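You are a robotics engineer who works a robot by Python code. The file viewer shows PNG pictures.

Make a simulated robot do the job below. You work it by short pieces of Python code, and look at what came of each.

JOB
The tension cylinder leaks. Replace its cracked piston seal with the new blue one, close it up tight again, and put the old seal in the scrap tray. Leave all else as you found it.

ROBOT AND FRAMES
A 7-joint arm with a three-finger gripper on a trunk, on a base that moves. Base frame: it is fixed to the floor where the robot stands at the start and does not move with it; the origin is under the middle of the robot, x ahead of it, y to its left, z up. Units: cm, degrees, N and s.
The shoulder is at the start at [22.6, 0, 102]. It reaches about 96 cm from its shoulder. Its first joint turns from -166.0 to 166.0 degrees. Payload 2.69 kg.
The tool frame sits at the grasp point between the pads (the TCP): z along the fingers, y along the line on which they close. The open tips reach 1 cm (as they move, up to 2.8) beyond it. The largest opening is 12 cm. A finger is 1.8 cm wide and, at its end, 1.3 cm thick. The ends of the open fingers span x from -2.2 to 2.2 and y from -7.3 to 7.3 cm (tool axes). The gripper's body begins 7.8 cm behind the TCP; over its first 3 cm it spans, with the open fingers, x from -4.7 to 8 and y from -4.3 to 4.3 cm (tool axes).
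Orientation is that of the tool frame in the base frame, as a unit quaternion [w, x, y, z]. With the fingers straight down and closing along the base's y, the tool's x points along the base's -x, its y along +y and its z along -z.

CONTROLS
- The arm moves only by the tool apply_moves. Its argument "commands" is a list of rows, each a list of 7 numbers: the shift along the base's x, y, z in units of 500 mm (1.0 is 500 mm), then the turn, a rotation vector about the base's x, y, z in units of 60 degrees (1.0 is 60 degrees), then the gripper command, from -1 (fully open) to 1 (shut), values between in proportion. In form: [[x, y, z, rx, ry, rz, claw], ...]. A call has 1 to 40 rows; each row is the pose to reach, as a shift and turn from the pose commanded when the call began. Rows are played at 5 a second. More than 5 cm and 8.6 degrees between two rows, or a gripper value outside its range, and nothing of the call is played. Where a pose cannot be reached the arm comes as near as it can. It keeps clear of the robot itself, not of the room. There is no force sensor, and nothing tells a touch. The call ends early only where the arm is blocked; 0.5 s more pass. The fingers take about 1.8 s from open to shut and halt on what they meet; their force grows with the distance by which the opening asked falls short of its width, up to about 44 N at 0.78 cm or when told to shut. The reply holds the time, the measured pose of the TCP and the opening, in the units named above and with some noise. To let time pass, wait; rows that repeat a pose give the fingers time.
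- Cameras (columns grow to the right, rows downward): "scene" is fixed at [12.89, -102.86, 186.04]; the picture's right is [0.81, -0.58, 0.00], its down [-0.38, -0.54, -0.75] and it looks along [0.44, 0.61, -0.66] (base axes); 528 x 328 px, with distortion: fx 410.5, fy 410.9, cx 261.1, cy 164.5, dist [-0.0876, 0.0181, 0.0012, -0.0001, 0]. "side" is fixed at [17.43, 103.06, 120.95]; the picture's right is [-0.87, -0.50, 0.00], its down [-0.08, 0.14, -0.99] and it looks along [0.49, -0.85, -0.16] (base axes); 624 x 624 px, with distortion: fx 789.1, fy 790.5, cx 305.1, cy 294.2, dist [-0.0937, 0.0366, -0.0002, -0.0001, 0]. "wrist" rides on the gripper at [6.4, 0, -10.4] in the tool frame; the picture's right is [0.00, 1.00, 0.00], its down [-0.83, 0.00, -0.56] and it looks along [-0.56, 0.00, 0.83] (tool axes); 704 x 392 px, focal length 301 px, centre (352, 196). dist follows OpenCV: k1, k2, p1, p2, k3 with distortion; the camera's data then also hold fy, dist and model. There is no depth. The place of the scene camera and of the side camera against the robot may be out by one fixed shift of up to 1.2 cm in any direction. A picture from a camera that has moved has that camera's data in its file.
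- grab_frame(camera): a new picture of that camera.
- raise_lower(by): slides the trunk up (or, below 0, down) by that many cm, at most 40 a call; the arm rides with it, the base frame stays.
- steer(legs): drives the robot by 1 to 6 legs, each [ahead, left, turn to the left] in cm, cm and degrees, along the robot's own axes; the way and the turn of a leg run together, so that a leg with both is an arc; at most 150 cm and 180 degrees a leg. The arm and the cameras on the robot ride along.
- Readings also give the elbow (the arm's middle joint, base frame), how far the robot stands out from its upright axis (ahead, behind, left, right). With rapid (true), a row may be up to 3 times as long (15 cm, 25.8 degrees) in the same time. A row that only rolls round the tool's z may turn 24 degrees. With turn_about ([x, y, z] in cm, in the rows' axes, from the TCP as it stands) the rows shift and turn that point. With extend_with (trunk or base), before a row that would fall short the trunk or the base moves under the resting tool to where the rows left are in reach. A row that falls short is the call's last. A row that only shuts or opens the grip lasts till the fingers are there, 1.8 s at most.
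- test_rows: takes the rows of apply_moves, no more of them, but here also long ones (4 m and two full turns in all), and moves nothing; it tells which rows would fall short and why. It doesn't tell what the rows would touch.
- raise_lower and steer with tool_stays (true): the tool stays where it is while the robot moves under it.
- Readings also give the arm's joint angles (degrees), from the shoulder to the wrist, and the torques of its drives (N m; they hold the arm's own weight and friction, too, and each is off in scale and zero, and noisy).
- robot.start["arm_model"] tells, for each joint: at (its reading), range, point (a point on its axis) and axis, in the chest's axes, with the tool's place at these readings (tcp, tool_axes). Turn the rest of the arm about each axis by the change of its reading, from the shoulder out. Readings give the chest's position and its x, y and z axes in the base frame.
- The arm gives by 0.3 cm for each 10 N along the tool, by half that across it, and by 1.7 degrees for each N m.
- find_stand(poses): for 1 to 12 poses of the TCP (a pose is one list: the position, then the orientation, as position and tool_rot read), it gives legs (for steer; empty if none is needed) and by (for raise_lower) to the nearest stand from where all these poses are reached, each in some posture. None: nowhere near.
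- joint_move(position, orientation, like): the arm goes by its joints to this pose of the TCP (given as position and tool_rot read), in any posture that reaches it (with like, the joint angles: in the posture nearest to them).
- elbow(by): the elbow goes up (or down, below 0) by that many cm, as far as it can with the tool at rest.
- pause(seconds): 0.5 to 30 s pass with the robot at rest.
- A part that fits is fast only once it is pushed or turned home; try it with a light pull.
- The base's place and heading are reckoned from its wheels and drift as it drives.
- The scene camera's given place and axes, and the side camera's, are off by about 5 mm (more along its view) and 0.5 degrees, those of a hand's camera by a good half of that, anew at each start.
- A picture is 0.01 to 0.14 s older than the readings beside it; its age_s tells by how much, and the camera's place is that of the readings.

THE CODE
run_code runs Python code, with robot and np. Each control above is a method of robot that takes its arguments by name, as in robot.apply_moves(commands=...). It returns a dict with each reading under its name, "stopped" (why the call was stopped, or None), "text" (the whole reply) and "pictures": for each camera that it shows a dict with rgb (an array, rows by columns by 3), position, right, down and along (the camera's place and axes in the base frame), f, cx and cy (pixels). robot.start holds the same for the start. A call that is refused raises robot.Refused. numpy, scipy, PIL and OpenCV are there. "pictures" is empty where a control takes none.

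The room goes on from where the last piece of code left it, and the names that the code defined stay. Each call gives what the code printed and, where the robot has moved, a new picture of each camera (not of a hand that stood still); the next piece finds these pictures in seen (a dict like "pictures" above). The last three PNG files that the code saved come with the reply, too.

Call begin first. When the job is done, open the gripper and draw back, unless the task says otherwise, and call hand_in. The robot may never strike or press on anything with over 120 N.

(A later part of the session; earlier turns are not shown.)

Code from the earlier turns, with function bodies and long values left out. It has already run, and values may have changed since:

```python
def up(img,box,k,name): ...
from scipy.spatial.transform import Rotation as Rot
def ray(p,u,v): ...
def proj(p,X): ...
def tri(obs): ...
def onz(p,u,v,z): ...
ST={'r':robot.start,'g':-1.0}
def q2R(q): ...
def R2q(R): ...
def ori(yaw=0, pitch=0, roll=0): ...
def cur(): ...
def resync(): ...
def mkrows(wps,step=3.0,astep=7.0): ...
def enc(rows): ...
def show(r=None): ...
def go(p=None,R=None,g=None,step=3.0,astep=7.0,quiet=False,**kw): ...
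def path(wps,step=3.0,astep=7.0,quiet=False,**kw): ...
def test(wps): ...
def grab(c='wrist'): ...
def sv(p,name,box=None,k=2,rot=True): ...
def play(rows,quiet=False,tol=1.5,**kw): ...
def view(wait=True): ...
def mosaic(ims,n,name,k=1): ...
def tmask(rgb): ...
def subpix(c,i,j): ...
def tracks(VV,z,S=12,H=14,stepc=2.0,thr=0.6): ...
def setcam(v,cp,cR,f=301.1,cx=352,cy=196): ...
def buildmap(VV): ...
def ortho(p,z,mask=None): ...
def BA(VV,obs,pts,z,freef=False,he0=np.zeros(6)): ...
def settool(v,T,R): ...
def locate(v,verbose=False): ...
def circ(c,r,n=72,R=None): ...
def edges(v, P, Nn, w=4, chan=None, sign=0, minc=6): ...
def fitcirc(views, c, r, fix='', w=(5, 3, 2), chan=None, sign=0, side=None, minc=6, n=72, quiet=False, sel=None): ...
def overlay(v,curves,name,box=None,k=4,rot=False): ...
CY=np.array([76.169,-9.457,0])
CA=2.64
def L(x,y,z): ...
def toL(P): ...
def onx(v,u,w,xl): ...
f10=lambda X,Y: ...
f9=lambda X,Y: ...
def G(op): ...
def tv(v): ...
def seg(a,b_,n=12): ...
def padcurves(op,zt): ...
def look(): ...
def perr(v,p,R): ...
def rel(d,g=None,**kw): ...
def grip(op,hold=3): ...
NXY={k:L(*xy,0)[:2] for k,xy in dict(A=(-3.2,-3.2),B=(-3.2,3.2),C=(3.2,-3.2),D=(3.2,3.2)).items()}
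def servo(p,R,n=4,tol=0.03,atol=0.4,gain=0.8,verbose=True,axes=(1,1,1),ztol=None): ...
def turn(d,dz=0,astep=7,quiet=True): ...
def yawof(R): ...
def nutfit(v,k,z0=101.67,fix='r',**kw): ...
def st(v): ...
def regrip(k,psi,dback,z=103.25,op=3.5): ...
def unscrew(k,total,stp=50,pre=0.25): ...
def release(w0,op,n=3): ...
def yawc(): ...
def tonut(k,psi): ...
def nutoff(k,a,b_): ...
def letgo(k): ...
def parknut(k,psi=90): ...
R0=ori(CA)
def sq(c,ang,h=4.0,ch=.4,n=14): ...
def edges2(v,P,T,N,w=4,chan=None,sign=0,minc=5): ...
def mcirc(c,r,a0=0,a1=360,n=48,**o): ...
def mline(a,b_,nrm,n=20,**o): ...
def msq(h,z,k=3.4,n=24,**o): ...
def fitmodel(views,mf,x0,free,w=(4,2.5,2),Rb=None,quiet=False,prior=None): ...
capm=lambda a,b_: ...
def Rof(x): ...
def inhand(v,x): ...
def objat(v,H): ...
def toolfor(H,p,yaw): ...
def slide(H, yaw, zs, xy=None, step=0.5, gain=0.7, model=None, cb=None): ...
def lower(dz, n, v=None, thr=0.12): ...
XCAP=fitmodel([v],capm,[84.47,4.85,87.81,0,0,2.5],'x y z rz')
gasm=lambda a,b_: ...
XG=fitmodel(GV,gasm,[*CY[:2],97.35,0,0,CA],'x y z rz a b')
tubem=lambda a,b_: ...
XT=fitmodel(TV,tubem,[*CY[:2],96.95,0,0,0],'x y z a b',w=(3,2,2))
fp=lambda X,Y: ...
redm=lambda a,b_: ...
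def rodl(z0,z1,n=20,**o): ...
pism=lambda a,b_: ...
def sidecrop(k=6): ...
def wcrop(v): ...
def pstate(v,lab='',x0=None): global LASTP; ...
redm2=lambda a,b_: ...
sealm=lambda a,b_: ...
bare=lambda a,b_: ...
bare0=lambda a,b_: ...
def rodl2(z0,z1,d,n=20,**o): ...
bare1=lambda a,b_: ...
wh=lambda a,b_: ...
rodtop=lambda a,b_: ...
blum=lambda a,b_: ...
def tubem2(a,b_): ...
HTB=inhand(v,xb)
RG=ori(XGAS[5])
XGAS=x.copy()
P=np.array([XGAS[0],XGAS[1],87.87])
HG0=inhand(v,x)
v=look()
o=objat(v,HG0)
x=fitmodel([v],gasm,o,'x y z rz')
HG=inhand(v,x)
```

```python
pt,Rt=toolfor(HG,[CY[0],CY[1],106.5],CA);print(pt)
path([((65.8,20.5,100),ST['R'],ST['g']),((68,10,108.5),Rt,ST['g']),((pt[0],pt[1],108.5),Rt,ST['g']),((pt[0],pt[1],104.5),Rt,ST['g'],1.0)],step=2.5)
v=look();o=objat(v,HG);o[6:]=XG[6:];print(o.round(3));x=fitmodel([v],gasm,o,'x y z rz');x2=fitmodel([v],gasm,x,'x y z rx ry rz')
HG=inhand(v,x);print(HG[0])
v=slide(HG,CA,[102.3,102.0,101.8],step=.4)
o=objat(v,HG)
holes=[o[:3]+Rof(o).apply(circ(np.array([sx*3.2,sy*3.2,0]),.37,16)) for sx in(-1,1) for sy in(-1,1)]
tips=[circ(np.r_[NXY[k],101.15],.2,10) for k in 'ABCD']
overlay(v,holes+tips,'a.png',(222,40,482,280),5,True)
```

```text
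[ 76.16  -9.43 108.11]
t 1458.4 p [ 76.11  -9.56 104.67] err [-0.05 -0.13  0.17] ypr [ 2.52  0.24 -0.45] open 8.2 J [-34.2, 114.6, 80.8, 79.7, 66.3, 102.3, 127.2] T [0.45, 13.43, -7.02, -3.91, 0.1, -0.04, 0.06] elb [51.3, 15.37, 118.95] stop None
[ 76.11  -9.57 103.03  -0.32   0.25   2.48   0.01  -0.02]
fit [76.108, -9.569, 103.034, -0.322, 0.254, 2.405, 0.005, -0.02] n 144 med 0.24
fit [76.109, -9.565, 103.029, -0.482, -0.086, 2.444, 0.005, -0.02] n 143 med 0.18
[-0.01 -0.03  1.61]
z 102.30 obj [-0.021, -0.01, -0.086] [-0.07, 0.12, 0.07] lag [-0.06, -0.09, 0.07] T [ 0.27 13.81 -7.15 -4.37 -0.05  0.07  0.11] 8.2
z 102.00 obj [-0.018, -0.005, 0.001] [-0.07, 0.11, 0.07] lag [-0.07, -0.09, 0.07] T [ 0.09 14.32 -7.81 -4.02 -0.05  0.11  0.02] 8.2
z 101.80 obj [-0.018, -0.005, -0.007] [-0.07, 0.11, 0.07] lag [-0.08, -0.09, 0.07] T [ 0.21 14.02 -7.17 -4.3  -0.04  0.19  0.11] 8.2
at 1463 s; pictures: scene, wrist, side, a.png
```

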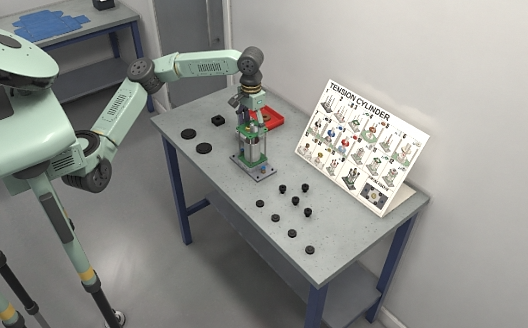

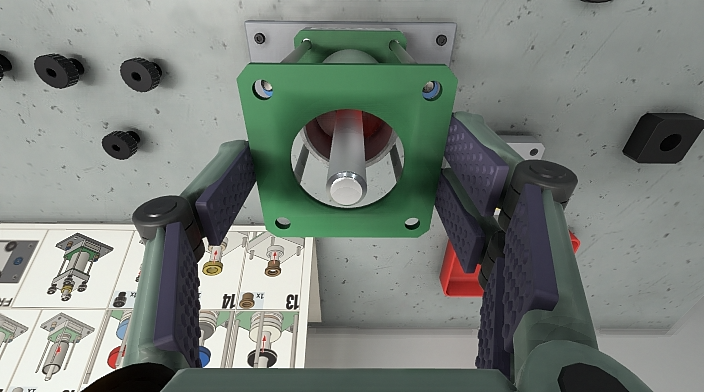

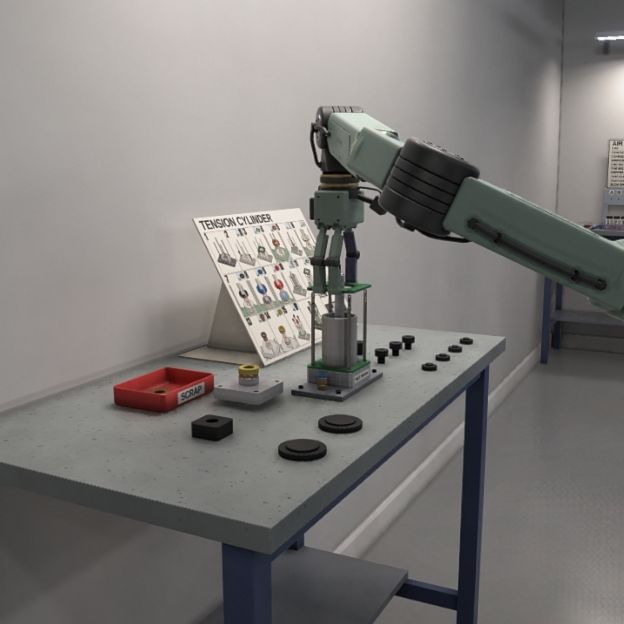

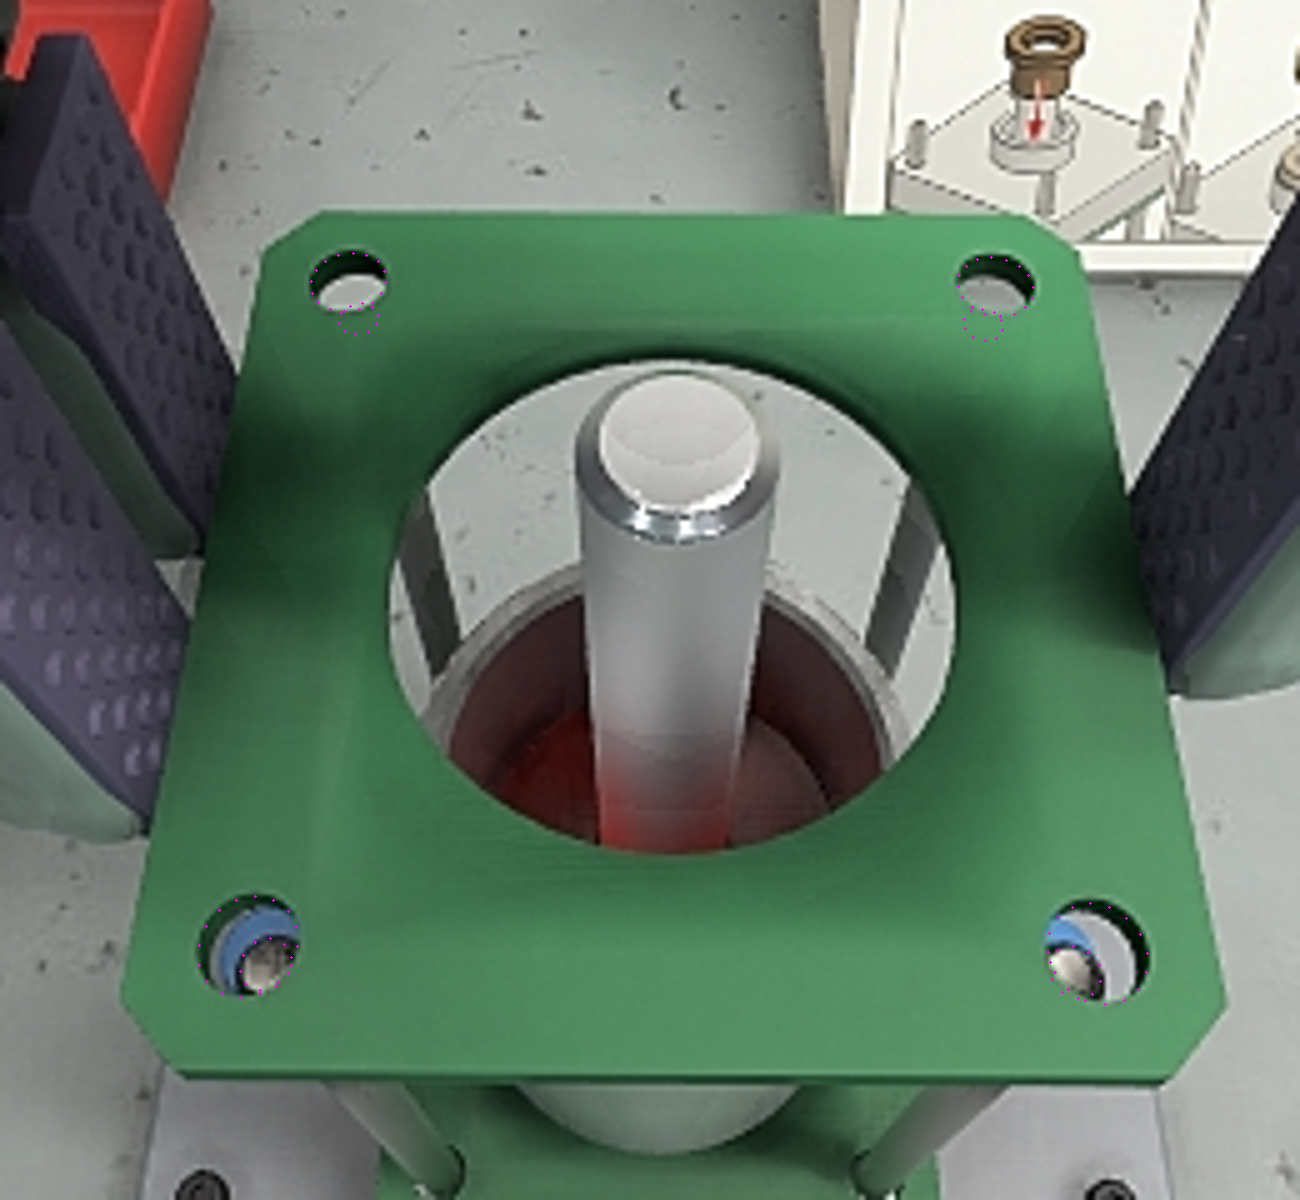

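```python
v=slide(HG,CA,[101.55,101.35,101.1,100.8],step=.25,gain=.6)
o=objat(v,HG);o[6:]=XG[6:];x2=fitmodel([v],gasm,o,'x y z rx ry rz');print(o.round(3))
if abs(x2[2]-o[2])<.1 and abs(o[2]-100.8)<.2:
    v=slide(HG,CA,[100.2,99.5,98.8,98.2,97.7],step=.35,gain=.6)
    o=objat(v,HG);o[6:]=XG[6:];x2=fitmodel([v],gasm,o,'x y z rx ry rz');print(o.round(3))
overlay(v,fitmodel.curves,'a.png',(222,40,482,280),4,True)
```

```text
z 101.55 obj [-0.015, -0.008, 0.036] [-0.07, 0.11, 0.07] lag [-0.09, -0.1, 0.1] T [ 0.66 13.73 -7.26 -4.09 -0.03  0.07  0.03] 8.2
z 101.35 obj [-0.016, -0.016, -0.022] [-0.07, 0.11, 0.07] lag [-0.1, -0.11, 0.08] T [ 0.06 13.68 -7.33 -3.85  0.01  0.12  0.01] 8.2
z 101.10 obj [-0.016, -0.012, 0.019] [-0.08, 0.11, 0.07] lag [-0.11, -0.12, 0.1] T [ 0.14 14.35 -7.47 -4.35  0.03  0.11  0.08] 8.2
z 100.80 obj [0.051, 0.065, 0.044] [-0.07, 0.11, 0.07] lag [-0.05, -0.05, 0.15] T [ 0.54 13.62 -7.13 -4.09  0.02  0.1   0.07] 8.2
fit [76.229, -9.388, 100.833, -0.282, -0.18, 2.693, 0.005, -0.02] n 137 med 0.16
[ 76.22  -9.39 100.84  -0.07   0.11   2.71   0.01  -0.02]
z 100.20 obj [0.046, 0.056, 0.014] [-0.07, 0.12, 0.08] lag [-0.03, -0.02, 0.17] T [-0.07 14.53 -7.37 -4.53  0.03  0.1   0.06] 8.2
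z 99.50 obj [0.051, -0.025, -0.022] [-0.07, 0.11, 0.07] lag [0.01, -0.07, 0.14] T [ 0.35 13.34 -7.77 -3.72  0.    0.13  0.13] 8.2
z 98.80 obj [-0.033, 0.011, -0.01] [-0.07, 0.11, 0.07] lag [-0.05, -0.04, 0.13] T [ 0.52 13.57 -7.33 -4.47  0.02  0.17  0.08] 8.2
z 98.20 obj [0.064, -0.045, 0.006] [-0.06, 0.12, 0.07] lag [0.03, -0.09, 0.14] T [ 0.1  13.88 -7.33 -4.16 -0.03  0.08  0.04] 8.2
z 97.70 obj [-0.037, -0.039, 0.058] [-0.08, 0.11, 0.07] lag [-0.03, -0.12, 0.2] T [ 0.07 14.   -7.39 -3.93 -0.07  0.13  0.12] 8.2
fit [76.134, -9.49, 97.744, -0.294, -0.297, 2.74, 0.005, -0.02] n 115 med 0.2
[76.13 -9.5  97.76 -0.07  0.11  2.71  0.01 -0.02]
at 1474 s; pictures: scene, wrist, side, a.png
```

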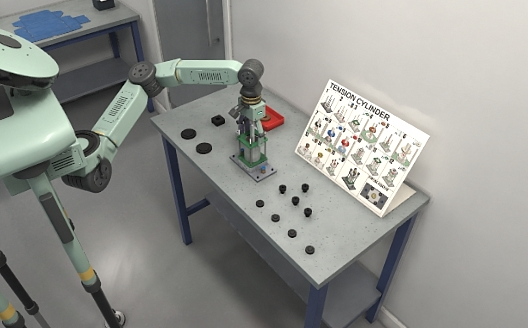

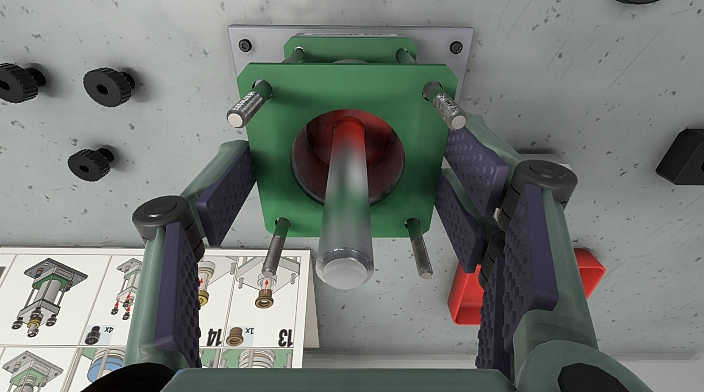

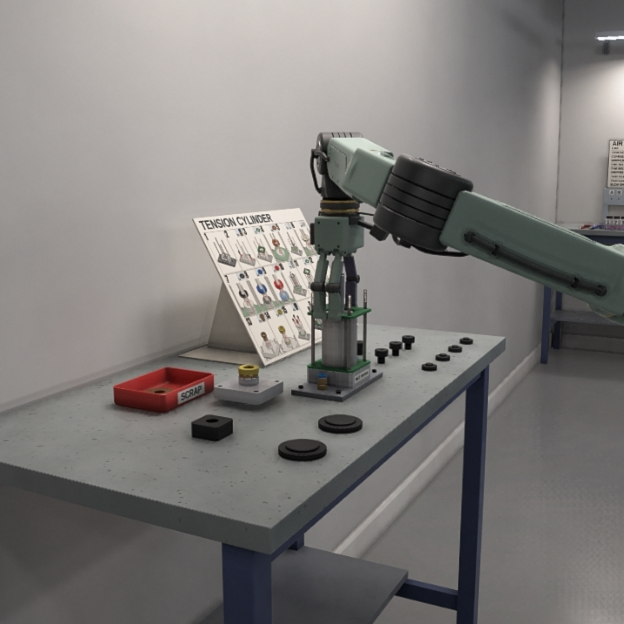

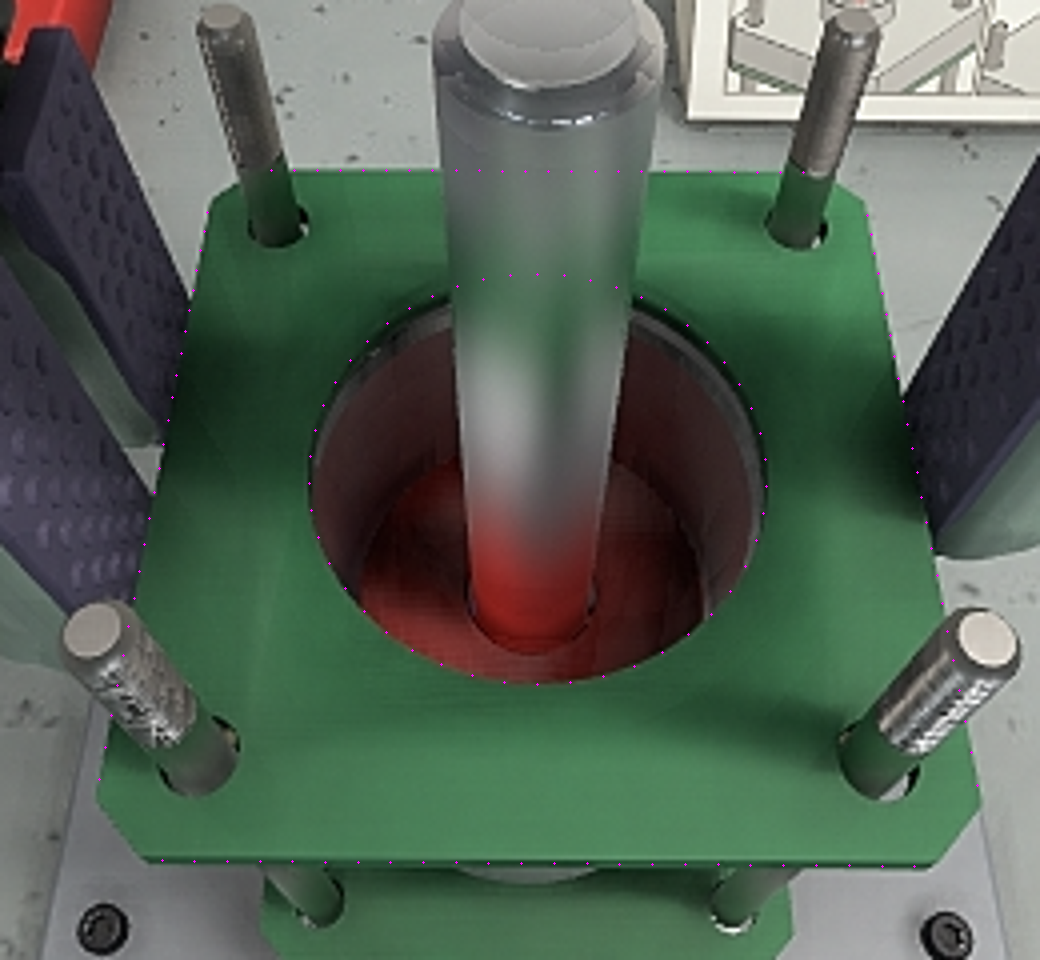

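```python
v=slide(HG,CA,[97.55,97.47],step=.25,gain=.6)
v=lower(.08,5,v,thr=.13);o=objat(v,HG);print(o.round(3))
rel((0,0,.08),quiet=True)
release(8.25,9.3,4)
v=look();st(v);x=fitmodel([v],gasm,XG,'x y z rx ry rz')
rel((0,0,3),step=1,quiet=True)
go((*ST['p'][:2],108),step=2)
v=look();xr=fitmodel([v],rodtop,[76.13,-9.48,103.9,0,0,0],'x y');x=fitmodel([v],gasm,XG,'x y z rz')
overlay(v,fitmodel.curves,'a.png',(252,20,452,200),4,True)
```

```text
z 97.55 obj [-0.089, -0.018, -0.071] [-0.07, 0.11, 0.06] lag [-0.11, -0.12, 0.13] T [ 0.1  14.01 -7.2  -3.75 -0.08  0.12 -0.01] 8.2
z 97.47 obj [0.0, -0.004, 0.021] [-0.07, 0.1, 0.07] lag [-0.07, -0.12, 0.15] T [ 0.56 13.9  -7.69 -3.87  0.    0.15 -0.02] 8.2
  z 99.015 lag -0.009 [ 0.39 13.75 -7.59 -3.85  0.01  0.07  0.05] 241
  z 99.014 lag 0.071 [-0.18 13.22 -7.43 -3.4  -0.01  0.09  0.06] 245
  z 99.007 lag 0.143 [ 0.09 12.82 -6.98 -3.53 -0.11  0.08  0.09] 244
[76.16 -9.46 97.39  0.06  0.07  2.69  0.    0.  ]
tp [76.15 -9.43 98.99] cmd [76.23 -9.31 98.8 ] ypr [ 2.76  0.07 -0.05] cyaw 2.8 T [-0.07 13.63 -7.87 -3.8   0.01  0.14  0.03] op 9.27
fit [76.165, -9.444, 97.352, 0.069, -0.481, 2.585, 0.005, -0.02] n 115 med 0.22
t 1484.3 p [ 76.23  -9.42 108.22] err [-0.   -0.11  0.22] ypr [ 2.75  0.12 -0.11] open 9.27 J [-32.9, 117.3, 79.9, 75.4, 65.0, 105.4, 128.7] T [0.6, 13.96, -6.41, -4.05, 0.02, 0.14, 0.07] elb [51.55, 13.9, 120.71] stop None
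fit [76.169, -9.477, 103.9, 0.0, 0.0, 0.0, 0.0, 0.0] n 55 med 0.14
fit [76.169, -9.448, 97.353, 0.0, 0.0, 2.719, 0.005, -0.02] n 124 med 0.11
at 1485 s; pictures: scene, wrist, side, a.png
```

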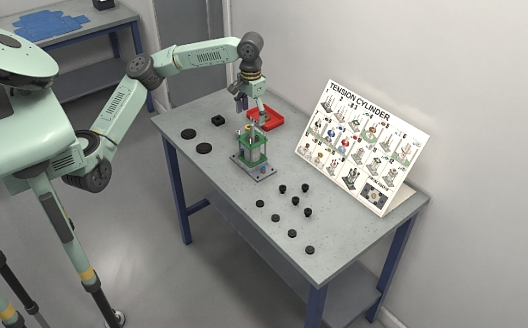

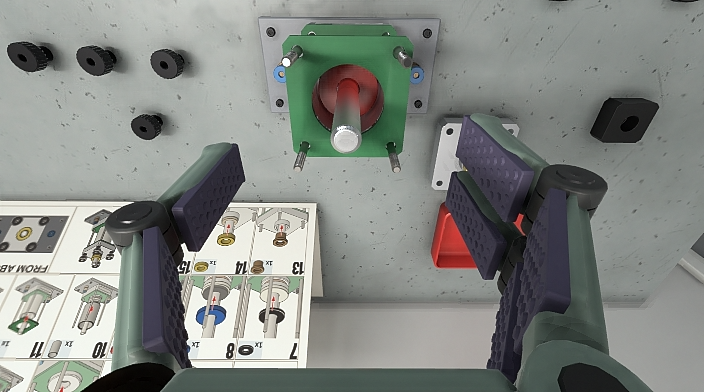

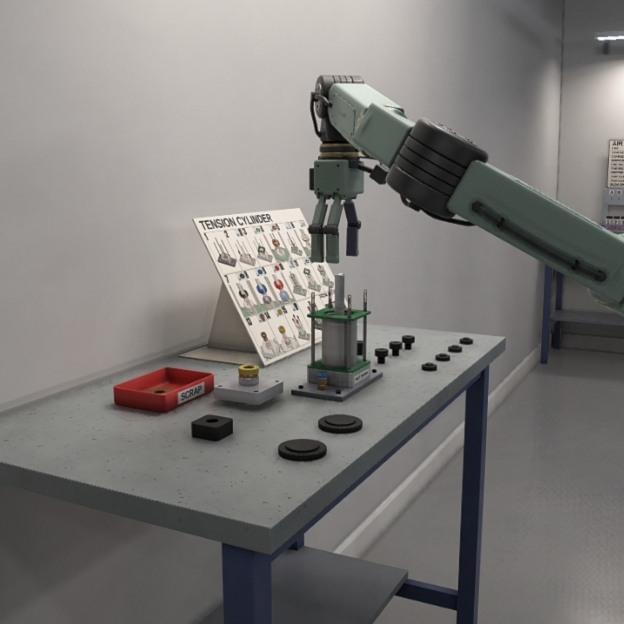

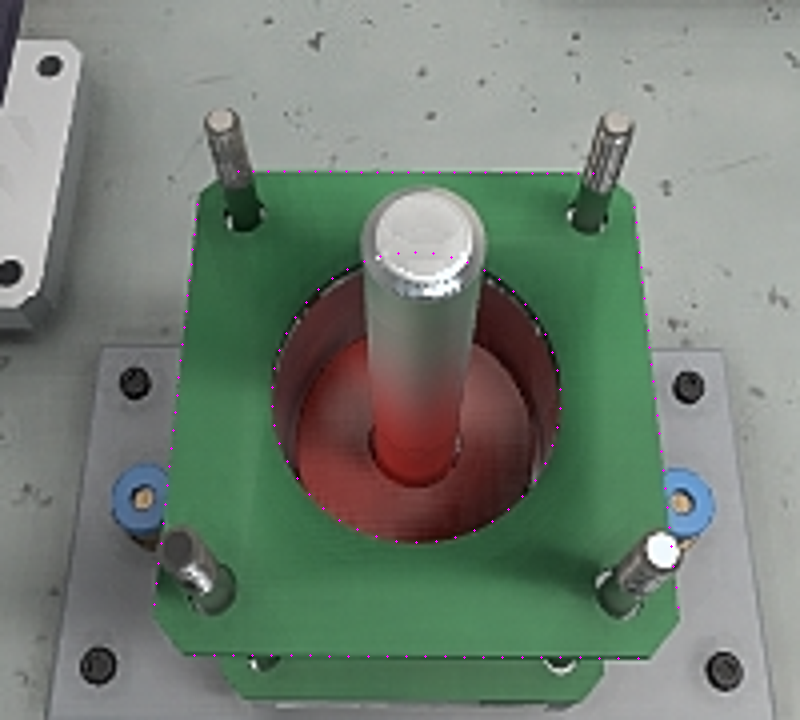

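```python
RC=ori(XCAP[5])
wps=[((78,1,108),RC,G(9.6)),((XCAP[0],XCAP[1],101),RC,G(9.6)),((XCAP[0],XCAP[1],93),RC,G(9.6))]
print(test(wps)['text'])
path(wps,step=2.5)
v=look();x=fitmodel([v],capm,XCAP,'x y z rz');x2=fitmodel([v],capm,XCAP,'x y z rx ry rz')
overlay(v,fitmodel.curves,'a.png',(232,30,472,250),4,True)
```

```text
every row is in reach
every row is in reach
t 1488.0 p [84.39  4.81 93.  ] err [-0.08 -0.02  0.  ] ypr [2.86 0.11 0.  ] open 9.64 J [-39.7, 103.0, 88.0, 68.9, 78.4, 96.5, 147.2] T [-0.37, 16.47, -7.4, -2.19, 0.0, 0.06, 0.09] elb [51.99, 19.47, 111.55] stop None
fit [84.463, 4.823, 87.802, 0.0, 0.0, 2.452, 0.0, 0.0] n 123 med 0.15
fit [84.464, 4.823, 87.799, 0.19, -0.148, 2.474, 0.0, 0.0] n 124 med 0.13
at 1488 s; pictures: scene, wrist, side, a.png
```

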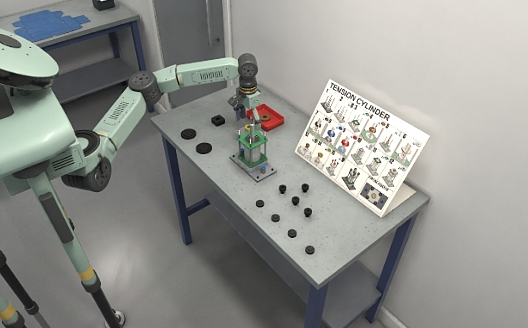

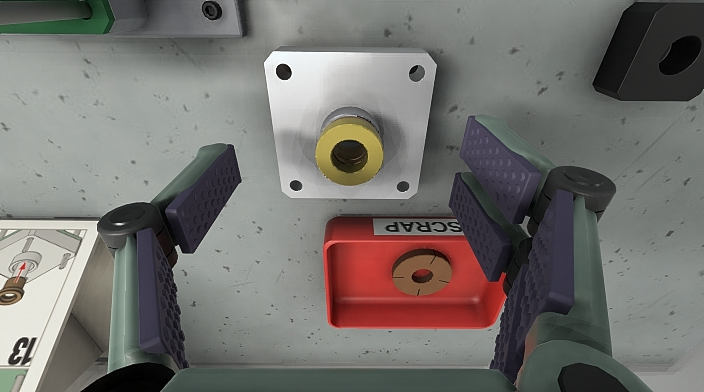

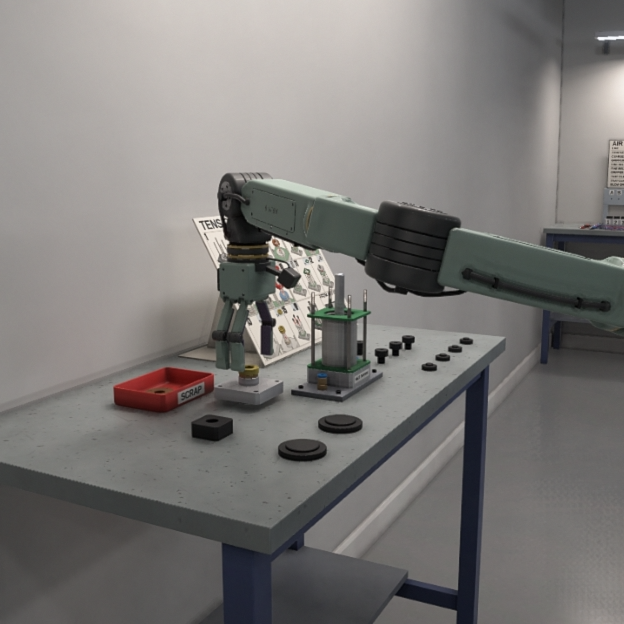

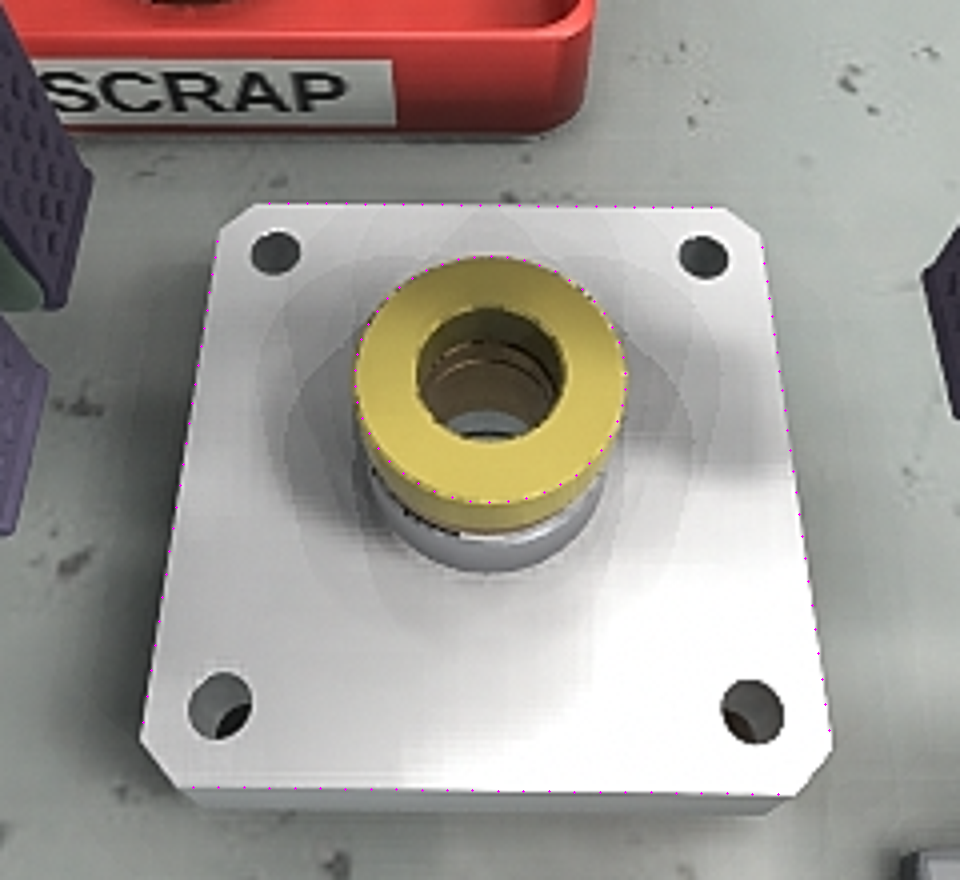

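```python
XCAP=x.copy();RC=ori(XCAP[5])
P=np.array([XCAP[0],XCAP[1],88.56])
go((P[0]+.05,P[1]+.05,89.2),RC,step=1,quiet=True)
v=servo(P,RC,tol=.05,atol=.25,ztol=.08,n=5)
print(grip(8.45,3),grip(7.5,5))
v=look();st(v);x=fitmodel([v],capm,XCAP,'x y z rz');HC0=inhand(v,x);print(HC0[0])
rel((0,0,1.5),step=.4,quiet=True)
v=look();st(v);o=objat(v,HC0);print(o.round(3));x=fitmodel([v],capm,o,'x y z rz');x2=fitmodel([v],capm,x,'x y z rx ry rz')
HC=inhand(v,x);print(HC[0])
overlay(v,fitmodel.curves,'a.png',(212,40,492,290),4,True)
```

```text
servo 5 [0.084, -0.007, 0.016] [0.05, -0.05, 0.19] 74
8.49 8.19
tp [84.38  4.84 88.55] cmd [84.49  4.89 88.41] ypr [ 2.27  0.05 -0.02] cyaw 2.3 T [ 0.27 16.06 -7.18 -1.75 -0.01  0.05  0.05] op 8.19
fit [84.465, 4.818, 87.806, 0.0, 0.0, 2.4, 0.0, 0.0] n 124 med 0.13
[-0.08 -0.02  0.74]
tp [84.41  4.72 90.01] cmd [84.49  4.89 89.91] ypr [ 2.27  0.08 -0.01] cyaw 2.3 T [ 0.06 17.58 -8.76 -1.71 -0.01  0.12  0.09] op 8.19
[84.5   4.7  89.27  0.01  0.03  2.41  0.    0.  ]
fit [84.496, 4.699, 89.272, 0.009, 0.03, 2.412, 0.0, 0.0] n 123 med 0.12
fit [84.498, 4.699, 89.267, 0.034, -0.098, 2.411, 0.0, 0.0] n 123 med 0.14
[-0.08 -0.02  0.74]
at 1500 s; pictures: scene, wrist, side, a.png
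```

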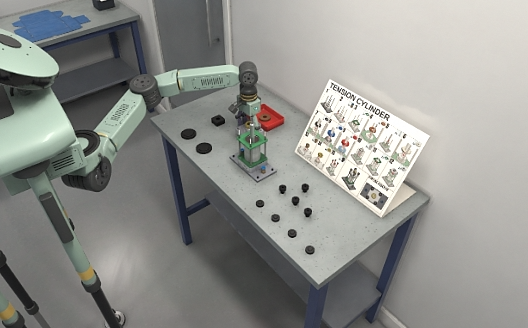

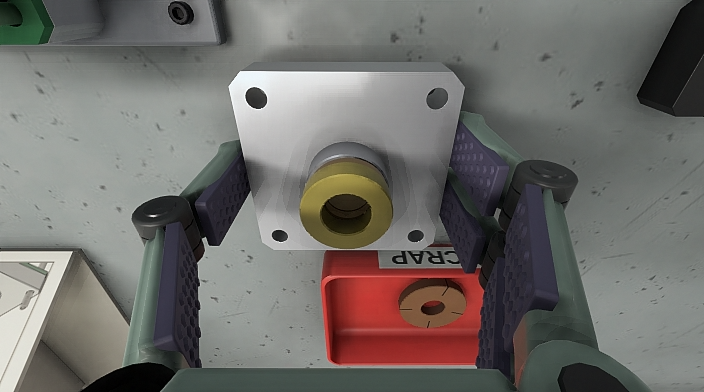

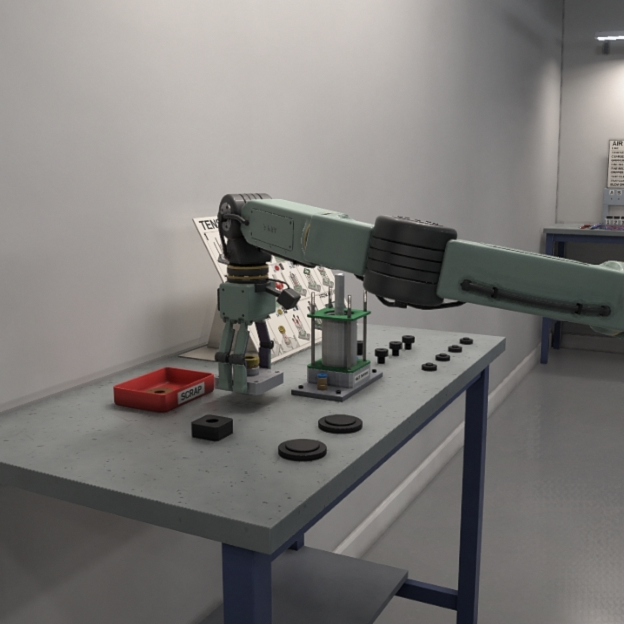

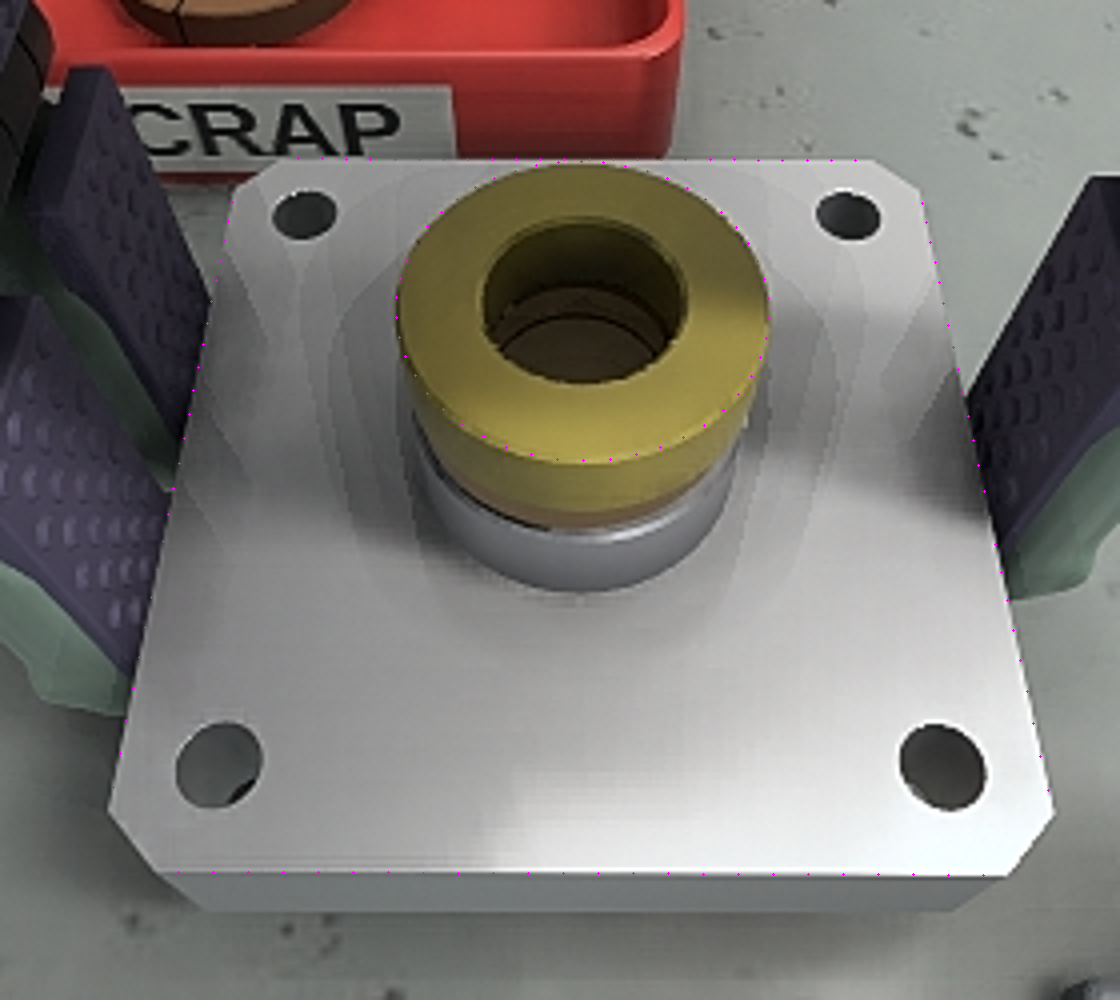

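```python
pt,Rt=toolfor(HC,[CY[0],CY[1],108.2],CA);print(pt)
wps=[((84.45,4.9,101),ST['R'],ST['g']),((78,3,109),Rt,ST['g']),((pt[0]+.05,pt[1]+.1,109),Rt,ST['g'])]
print(test(wps)['text'])
path(wps,step=2.0)
v=look();o=objat(v,HC);print(o.round(3));x=fitmodel([v],capm,o,'x y z rz');x2=fitmodel([v],capm,x,'x y z rx ry rz')
HC=inhand(v,x2);print(HC[0])
v=slide(HC,CA,[107.5,107.1,106.85],xy=np.array([76.165,-9.47]),step=.4)
o=objat(v,HC);x=fitmodel([v],capm,o,'x y z rx ry rz')
overlay(v,fitmodel.curves,'a.png',(212,40,492,290),4,True)
```

```text
[ 76.08  -9.44 108.94]
every row is in reach
every row is in reach
t 1503.8 p [ 76.07  -9.52 109.09] err [-0.06 -0.18  0.09] ypr [ 2.29  0.23 -0.22] open 8.19 J [-32.4, 118.4, 79.8, 74.0, 64.0, 106.2, 129.6] T [0.54, 14.41, -7.43, -4.81, -0.12, 0.07, 0.08] elb [50.71, 14.09, 121.43] stop None
[ 76.17  -9.52 108.33  -0.3    0.21   2.45   0.     0.  ]
fit [76.172, -9.52, 108.327, -0.303, 0.206, 2.431, 0.0, 0.0] n 124 med 0.19
fit [76.174, -9.52, 108.319, -0.268, 0.05, 2.432, 0.0, 0.0] n 124 med 0.19
[-0.09 -0.02  0.75]
z 107.50 obj [-0.055, 0.081, 0.058] [-0.26, 0.06, -0.2] lag [-0.1, -0.06, 0.12] T [ 0.82 15.44 -7.48 -4.66  0.03  0.11  0.04] 8.19
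z 107.10 obj [-0.004, 0.074, 0.012] [-0.26, 0.07, -0.2] lag [-0.09, -0.01, 0.13] T [-0.05 14.93 -7.8  -4.78 -0.02  0.16  0.03] 8.19
z 106.85 obj [-0.006, -0.02, -0.034] [-0.26, 0.07, -0.2] lag [-0.09, -0.05, 0.1] T [-0.22 14.55 -7.79 -4.49  0.    0.18  0.07] 8.19
fit [76.16, -9.489, 106.816, -0.273, 0.097, 2.448, 0.0, 0.0] n 124 med 0.18
at 1509 s; pictures: scene, wrist, side, a.png
```

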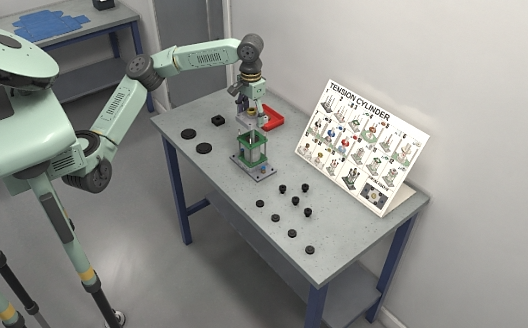

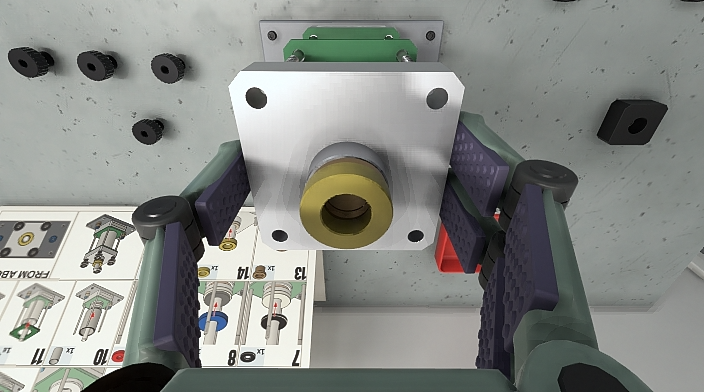

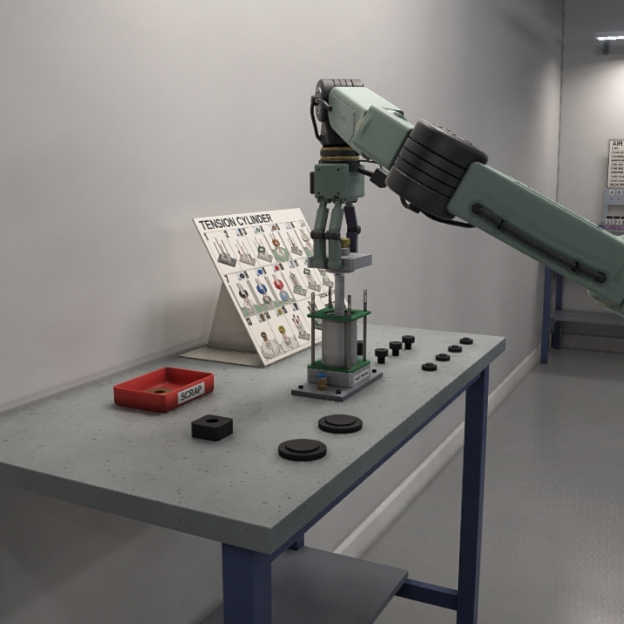

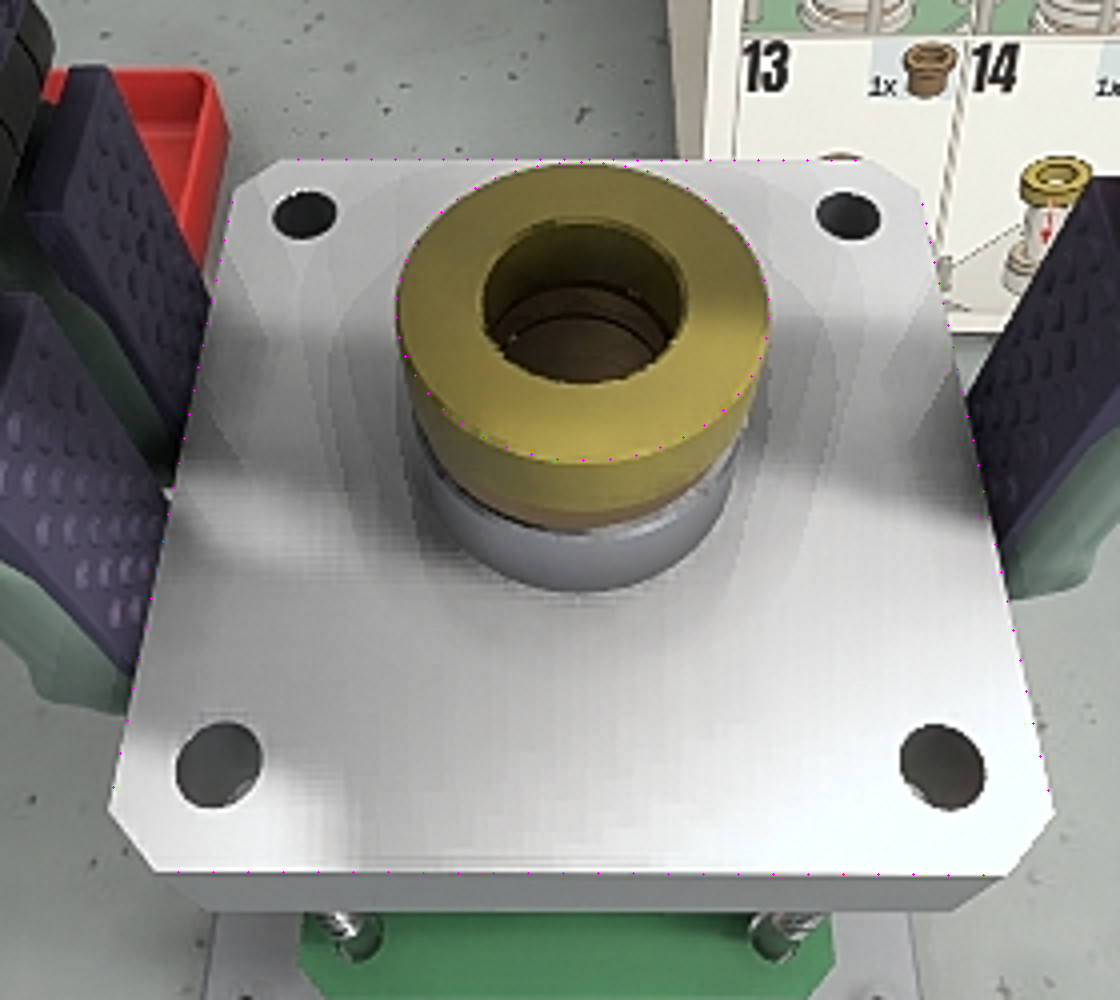

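```python
go(None,Rot.from_rotvec(np.radians([.2,0,.15]))*ST['R'],quiet=True)
v=slide(HC,CA,[106.75,106.5,106.25,105.9,105.4,104.9,104.4,103.9,103.5,103.2],xy=np.array([76.165,-9.465]),step=.25,gain=.6)
o=objat(v,HC);x=fitmodel([v],capm,o,'x y z rx ry rz');print(o.round(3))
overlay(v,fitmodel.curves,'a.png',(212,40,492,290),4,True)
sv(grab('side'),'b.png',(290,240,390,340),8,False)
```

```text
z 106.75 obj [0.023, -0.022, 0.026] [-0.26, 0.06, -0.2] lag [-0.07, -0.06, 0.13] T [ 0.   14.7  -7.44 -5.33 -0.06  0.08  0.12] 8.19
z 106.50 obj [0.022, -0.117, -0.017] [-0.26, 0.07, -0.2] lag [-0.05, -0.17, 0.11] T [-0.28 14.92 -7.51 -5.19 -0.01  0.14  0.12] 8.19
z 106.25 obj [0.027, 0.02, -0.009] [-0.26, 0.07, -0.2] lag [-0.04, -0.1, 0.1] T [ 0.13 15.02 -8.1  -5.32  0.06  0.14  0.13] 8.19
z 105.90 obj [0.007, 0.056, -0.031] [-0.27, 0.08, -0.2] lag [-0.04, -0.06, 0.07] T [-0.02 14.98 -7.72 -4.67 -0.11  0.11  0.05] 8.19
z 105.40 obj [-0.01, -0.053, -0.031] [-0.24, 0.1, 0.27] lag [-0.05, -0.13, 0.04] T [ 0.35 15.19 -7.89 -4.85  0.    0.11  0.08] 8.19
z 104.90 obj [0.042, -0.067, -0.002] [-0.25, 0.09, 0.27] lag [-0.01, -0.18, 0.04] T [ 0.93 15.18 -8.1  -4.76  0.04  0.14  0.11] 8.19
z 104.40 obj [0.003, 0.07, 0.08] [-0.25, 0.07, 0.27] lag [-0.02, -0.08, 0.12] T [ 0.16 15.11 -7.75 -4.43 -0.04  0.11  0.05] 8.19
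z 103.90 obj [-0.071, -0.025, -0.0] [-0.25, 0.08, 0.27] lag [-0.09, -0.14, 0.12] T [ 0.21 14.85 -8.   -4.89 -0.08  0.07 -0.02] 8.19
z 103.50 obj [-0.027, -0.032, 0.068] [-0.25, 0.07, 0.27] lag [-0.09, -0.16, 0.18] T [ 0.4  15.26 -8.51 -5.31 -0.1   0.11  0.08] 8.19
z 103.20 obj [0.074, 0.026, 0.022] [-0.25, 0.09, 0.27] lag [-0.01, -0.12, 0.21] T [-0.09 14.62 -8.01 -4.44  0.02  0.17  0.09] 8.19
fit [76.24, -9.438, 103.223, -0.262, 0.151, 2.927, 0.0, 0.0] n 123 med 0.18
[ 76.24  -9.44 103.22  -0.25   0.09   2.91   0.     0.  ]
at 1522 s; pictures: scene, wrist, side, a.png, b.png
```

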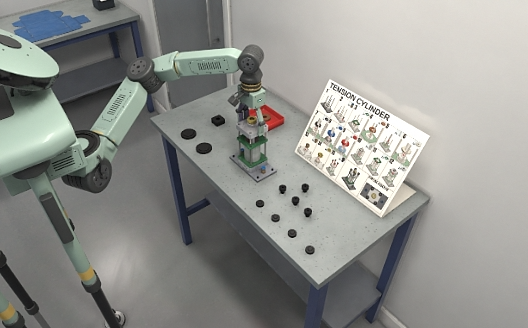

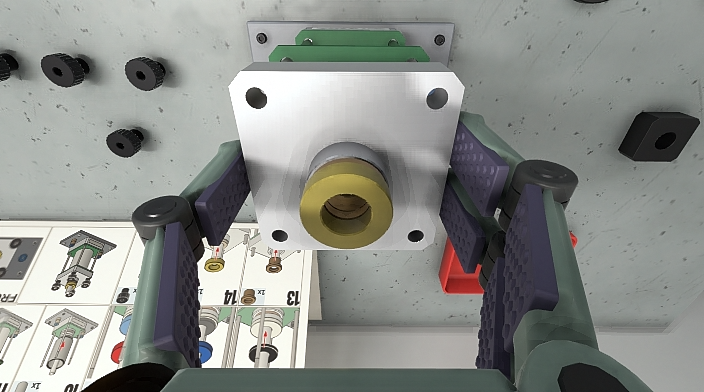

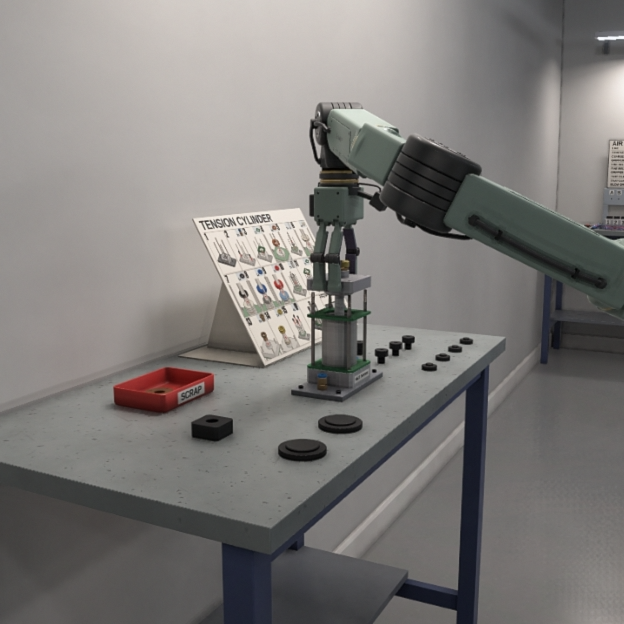

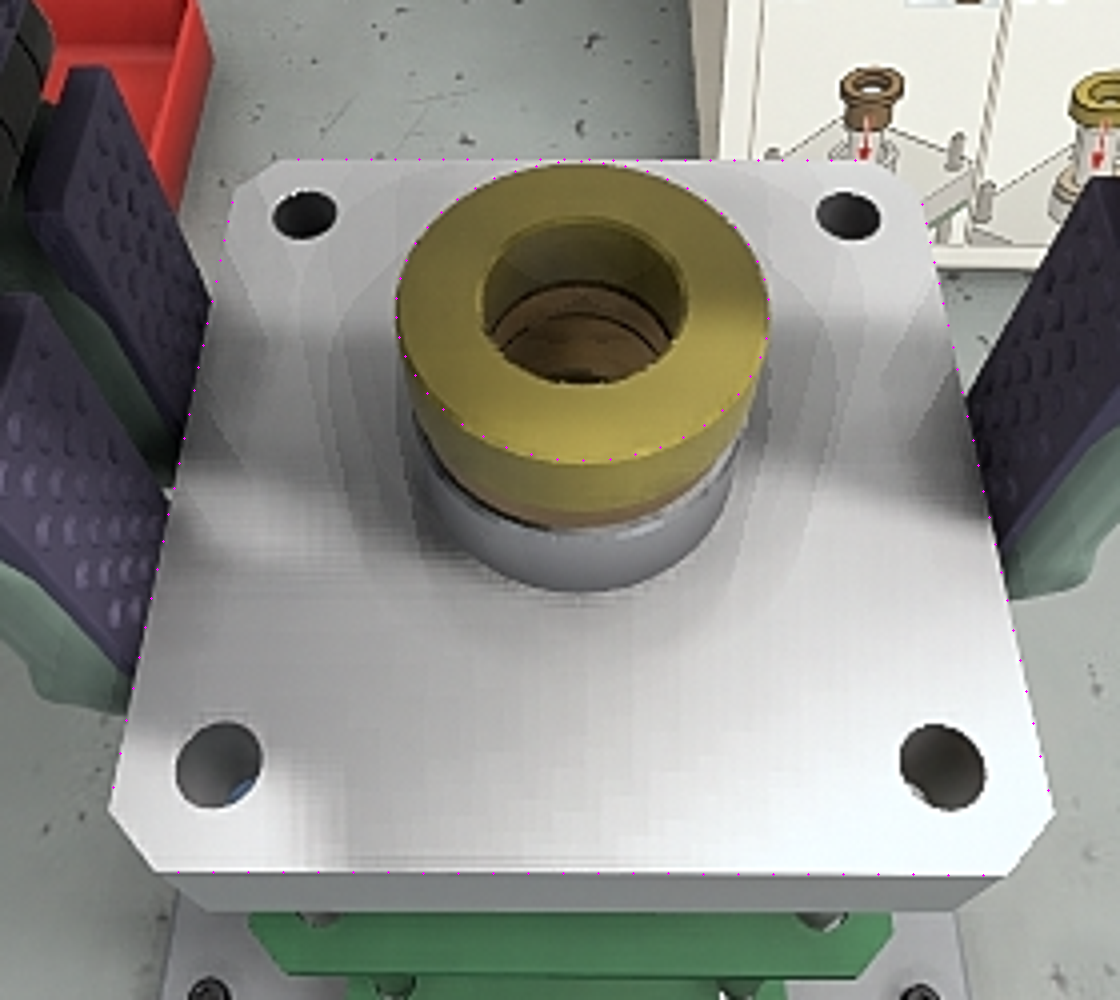

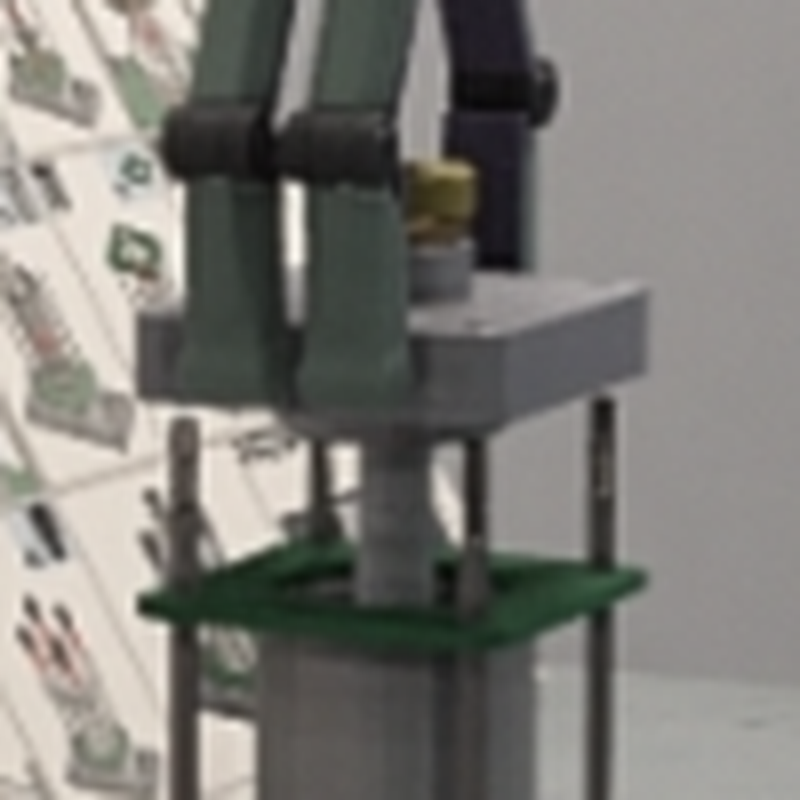

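```python
v=slide(HC,CA,[103.05,102.85,102.65,102.4,102.0,101.6,101.2,100.8,100.4,100.15],xy=np.array([76.165,-9.46]),step=.25,gain=.5)
o=objat(v,HC);x=fitmodel([v],capm,o,'x y z rx ry rz');print(o.round(3))
overlay(v,fitmodel.curves,'a.png',(212,40,492,290),4,True)
sv(grab('side'),'b.png',(290,240,390,340),8,False)
```

```text
z 103.05 obj [-0.039, -0.005, -0.062] [-0.25, 0.09, 0.27] lag [-0.08, -0.13, 0.15] T [ 0.2  15.08 -8.42 -4.82  0.    0.14  0.05] 8.19
z 102.85 obj [-0.065, 0.047, -0.052] [-0.25, 0.09, 0.27] lag [-0.13, -0.09, 0.1] T [-0.2  14.93 -8.34 -4.81 -0.04  0.16  0.13] 8.19
z 102.65 obj [0.039, -0.015, 0.005] [-0.25, 0.08, 0.27] lag [-0.05, -0.12, 0.1] T [-0.19 15.43 -8.48 -4.56 -0.03  0.07  0.1 ] 8.19
z 102.40 obj [0.054, 0.004, -0.019] [-0.25, 0.09, 0.28] lag [-0.02, -0.11, 0.09] T [ 0.17 14.49 -8.7  -4.48  0.02  0.15  0.06] 8.19
z 102.00 obj [0.035, 0.048, 0.021] [-0.25, 0.08, 0.27] lag [-0.01, -0.07, 0.11] T [ 0.52 14.77 -8.15 -4.87  0.05  0.12  0.09] 8.19
z 101.60 obj [-0.015, -0.019, 0.025] [-0.24, 0.09, 0.27] lag [-0.04, -0.11, 0.13] T [ 0.09 15.18 -8.38 -4.54 -0.01  0.11  0.11] 8.19
z 101.20 obj [0.029, 0.065, -0.077] [-0.24, 0.08, 0.28] lag [-0.01, -0.04, 0.06] T [ 0.17 15.33 -8.48 -4.64 -0.03  0.08  0.03] 8.19
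z 100.80 obj [0.024, -0.014, 0.023] [-0.25, 0.08, 0.28] lag [0.0, -0.08, 0.08] T [ 0.45 14.92 -8.94 -4.95  0.05  0.08  0.11] 8.19
z 100.40 obj [-0.001, 0.025, -0.038] [-0.25, 0.08, 0.27] lag [-0.01, -0.05, 0.04] T [ 0.32 15.04 -8.56 -4.45 -0.03  0.08  0.03] 8.19
z 100.15 obj [0.022, 0.022, 0.072] [-0.25, 0.08, 0.27] lag [0.01, -0.04, 0.11] T [ 0.2  14.63 -9.02 -4.41 -0.08  0.19  0.09] 8.19
fit [76.186, -9.437, 100.231, -0.314, 0.182, 2.881, 0.0, 0.0] n 116 med 0.15
[ 76.19  -9.44 100.22  -0.25   0.08   2.91   0.     0.  ]
at 1534 s; pictures: scene, wrist, side, a.png, b.png
```

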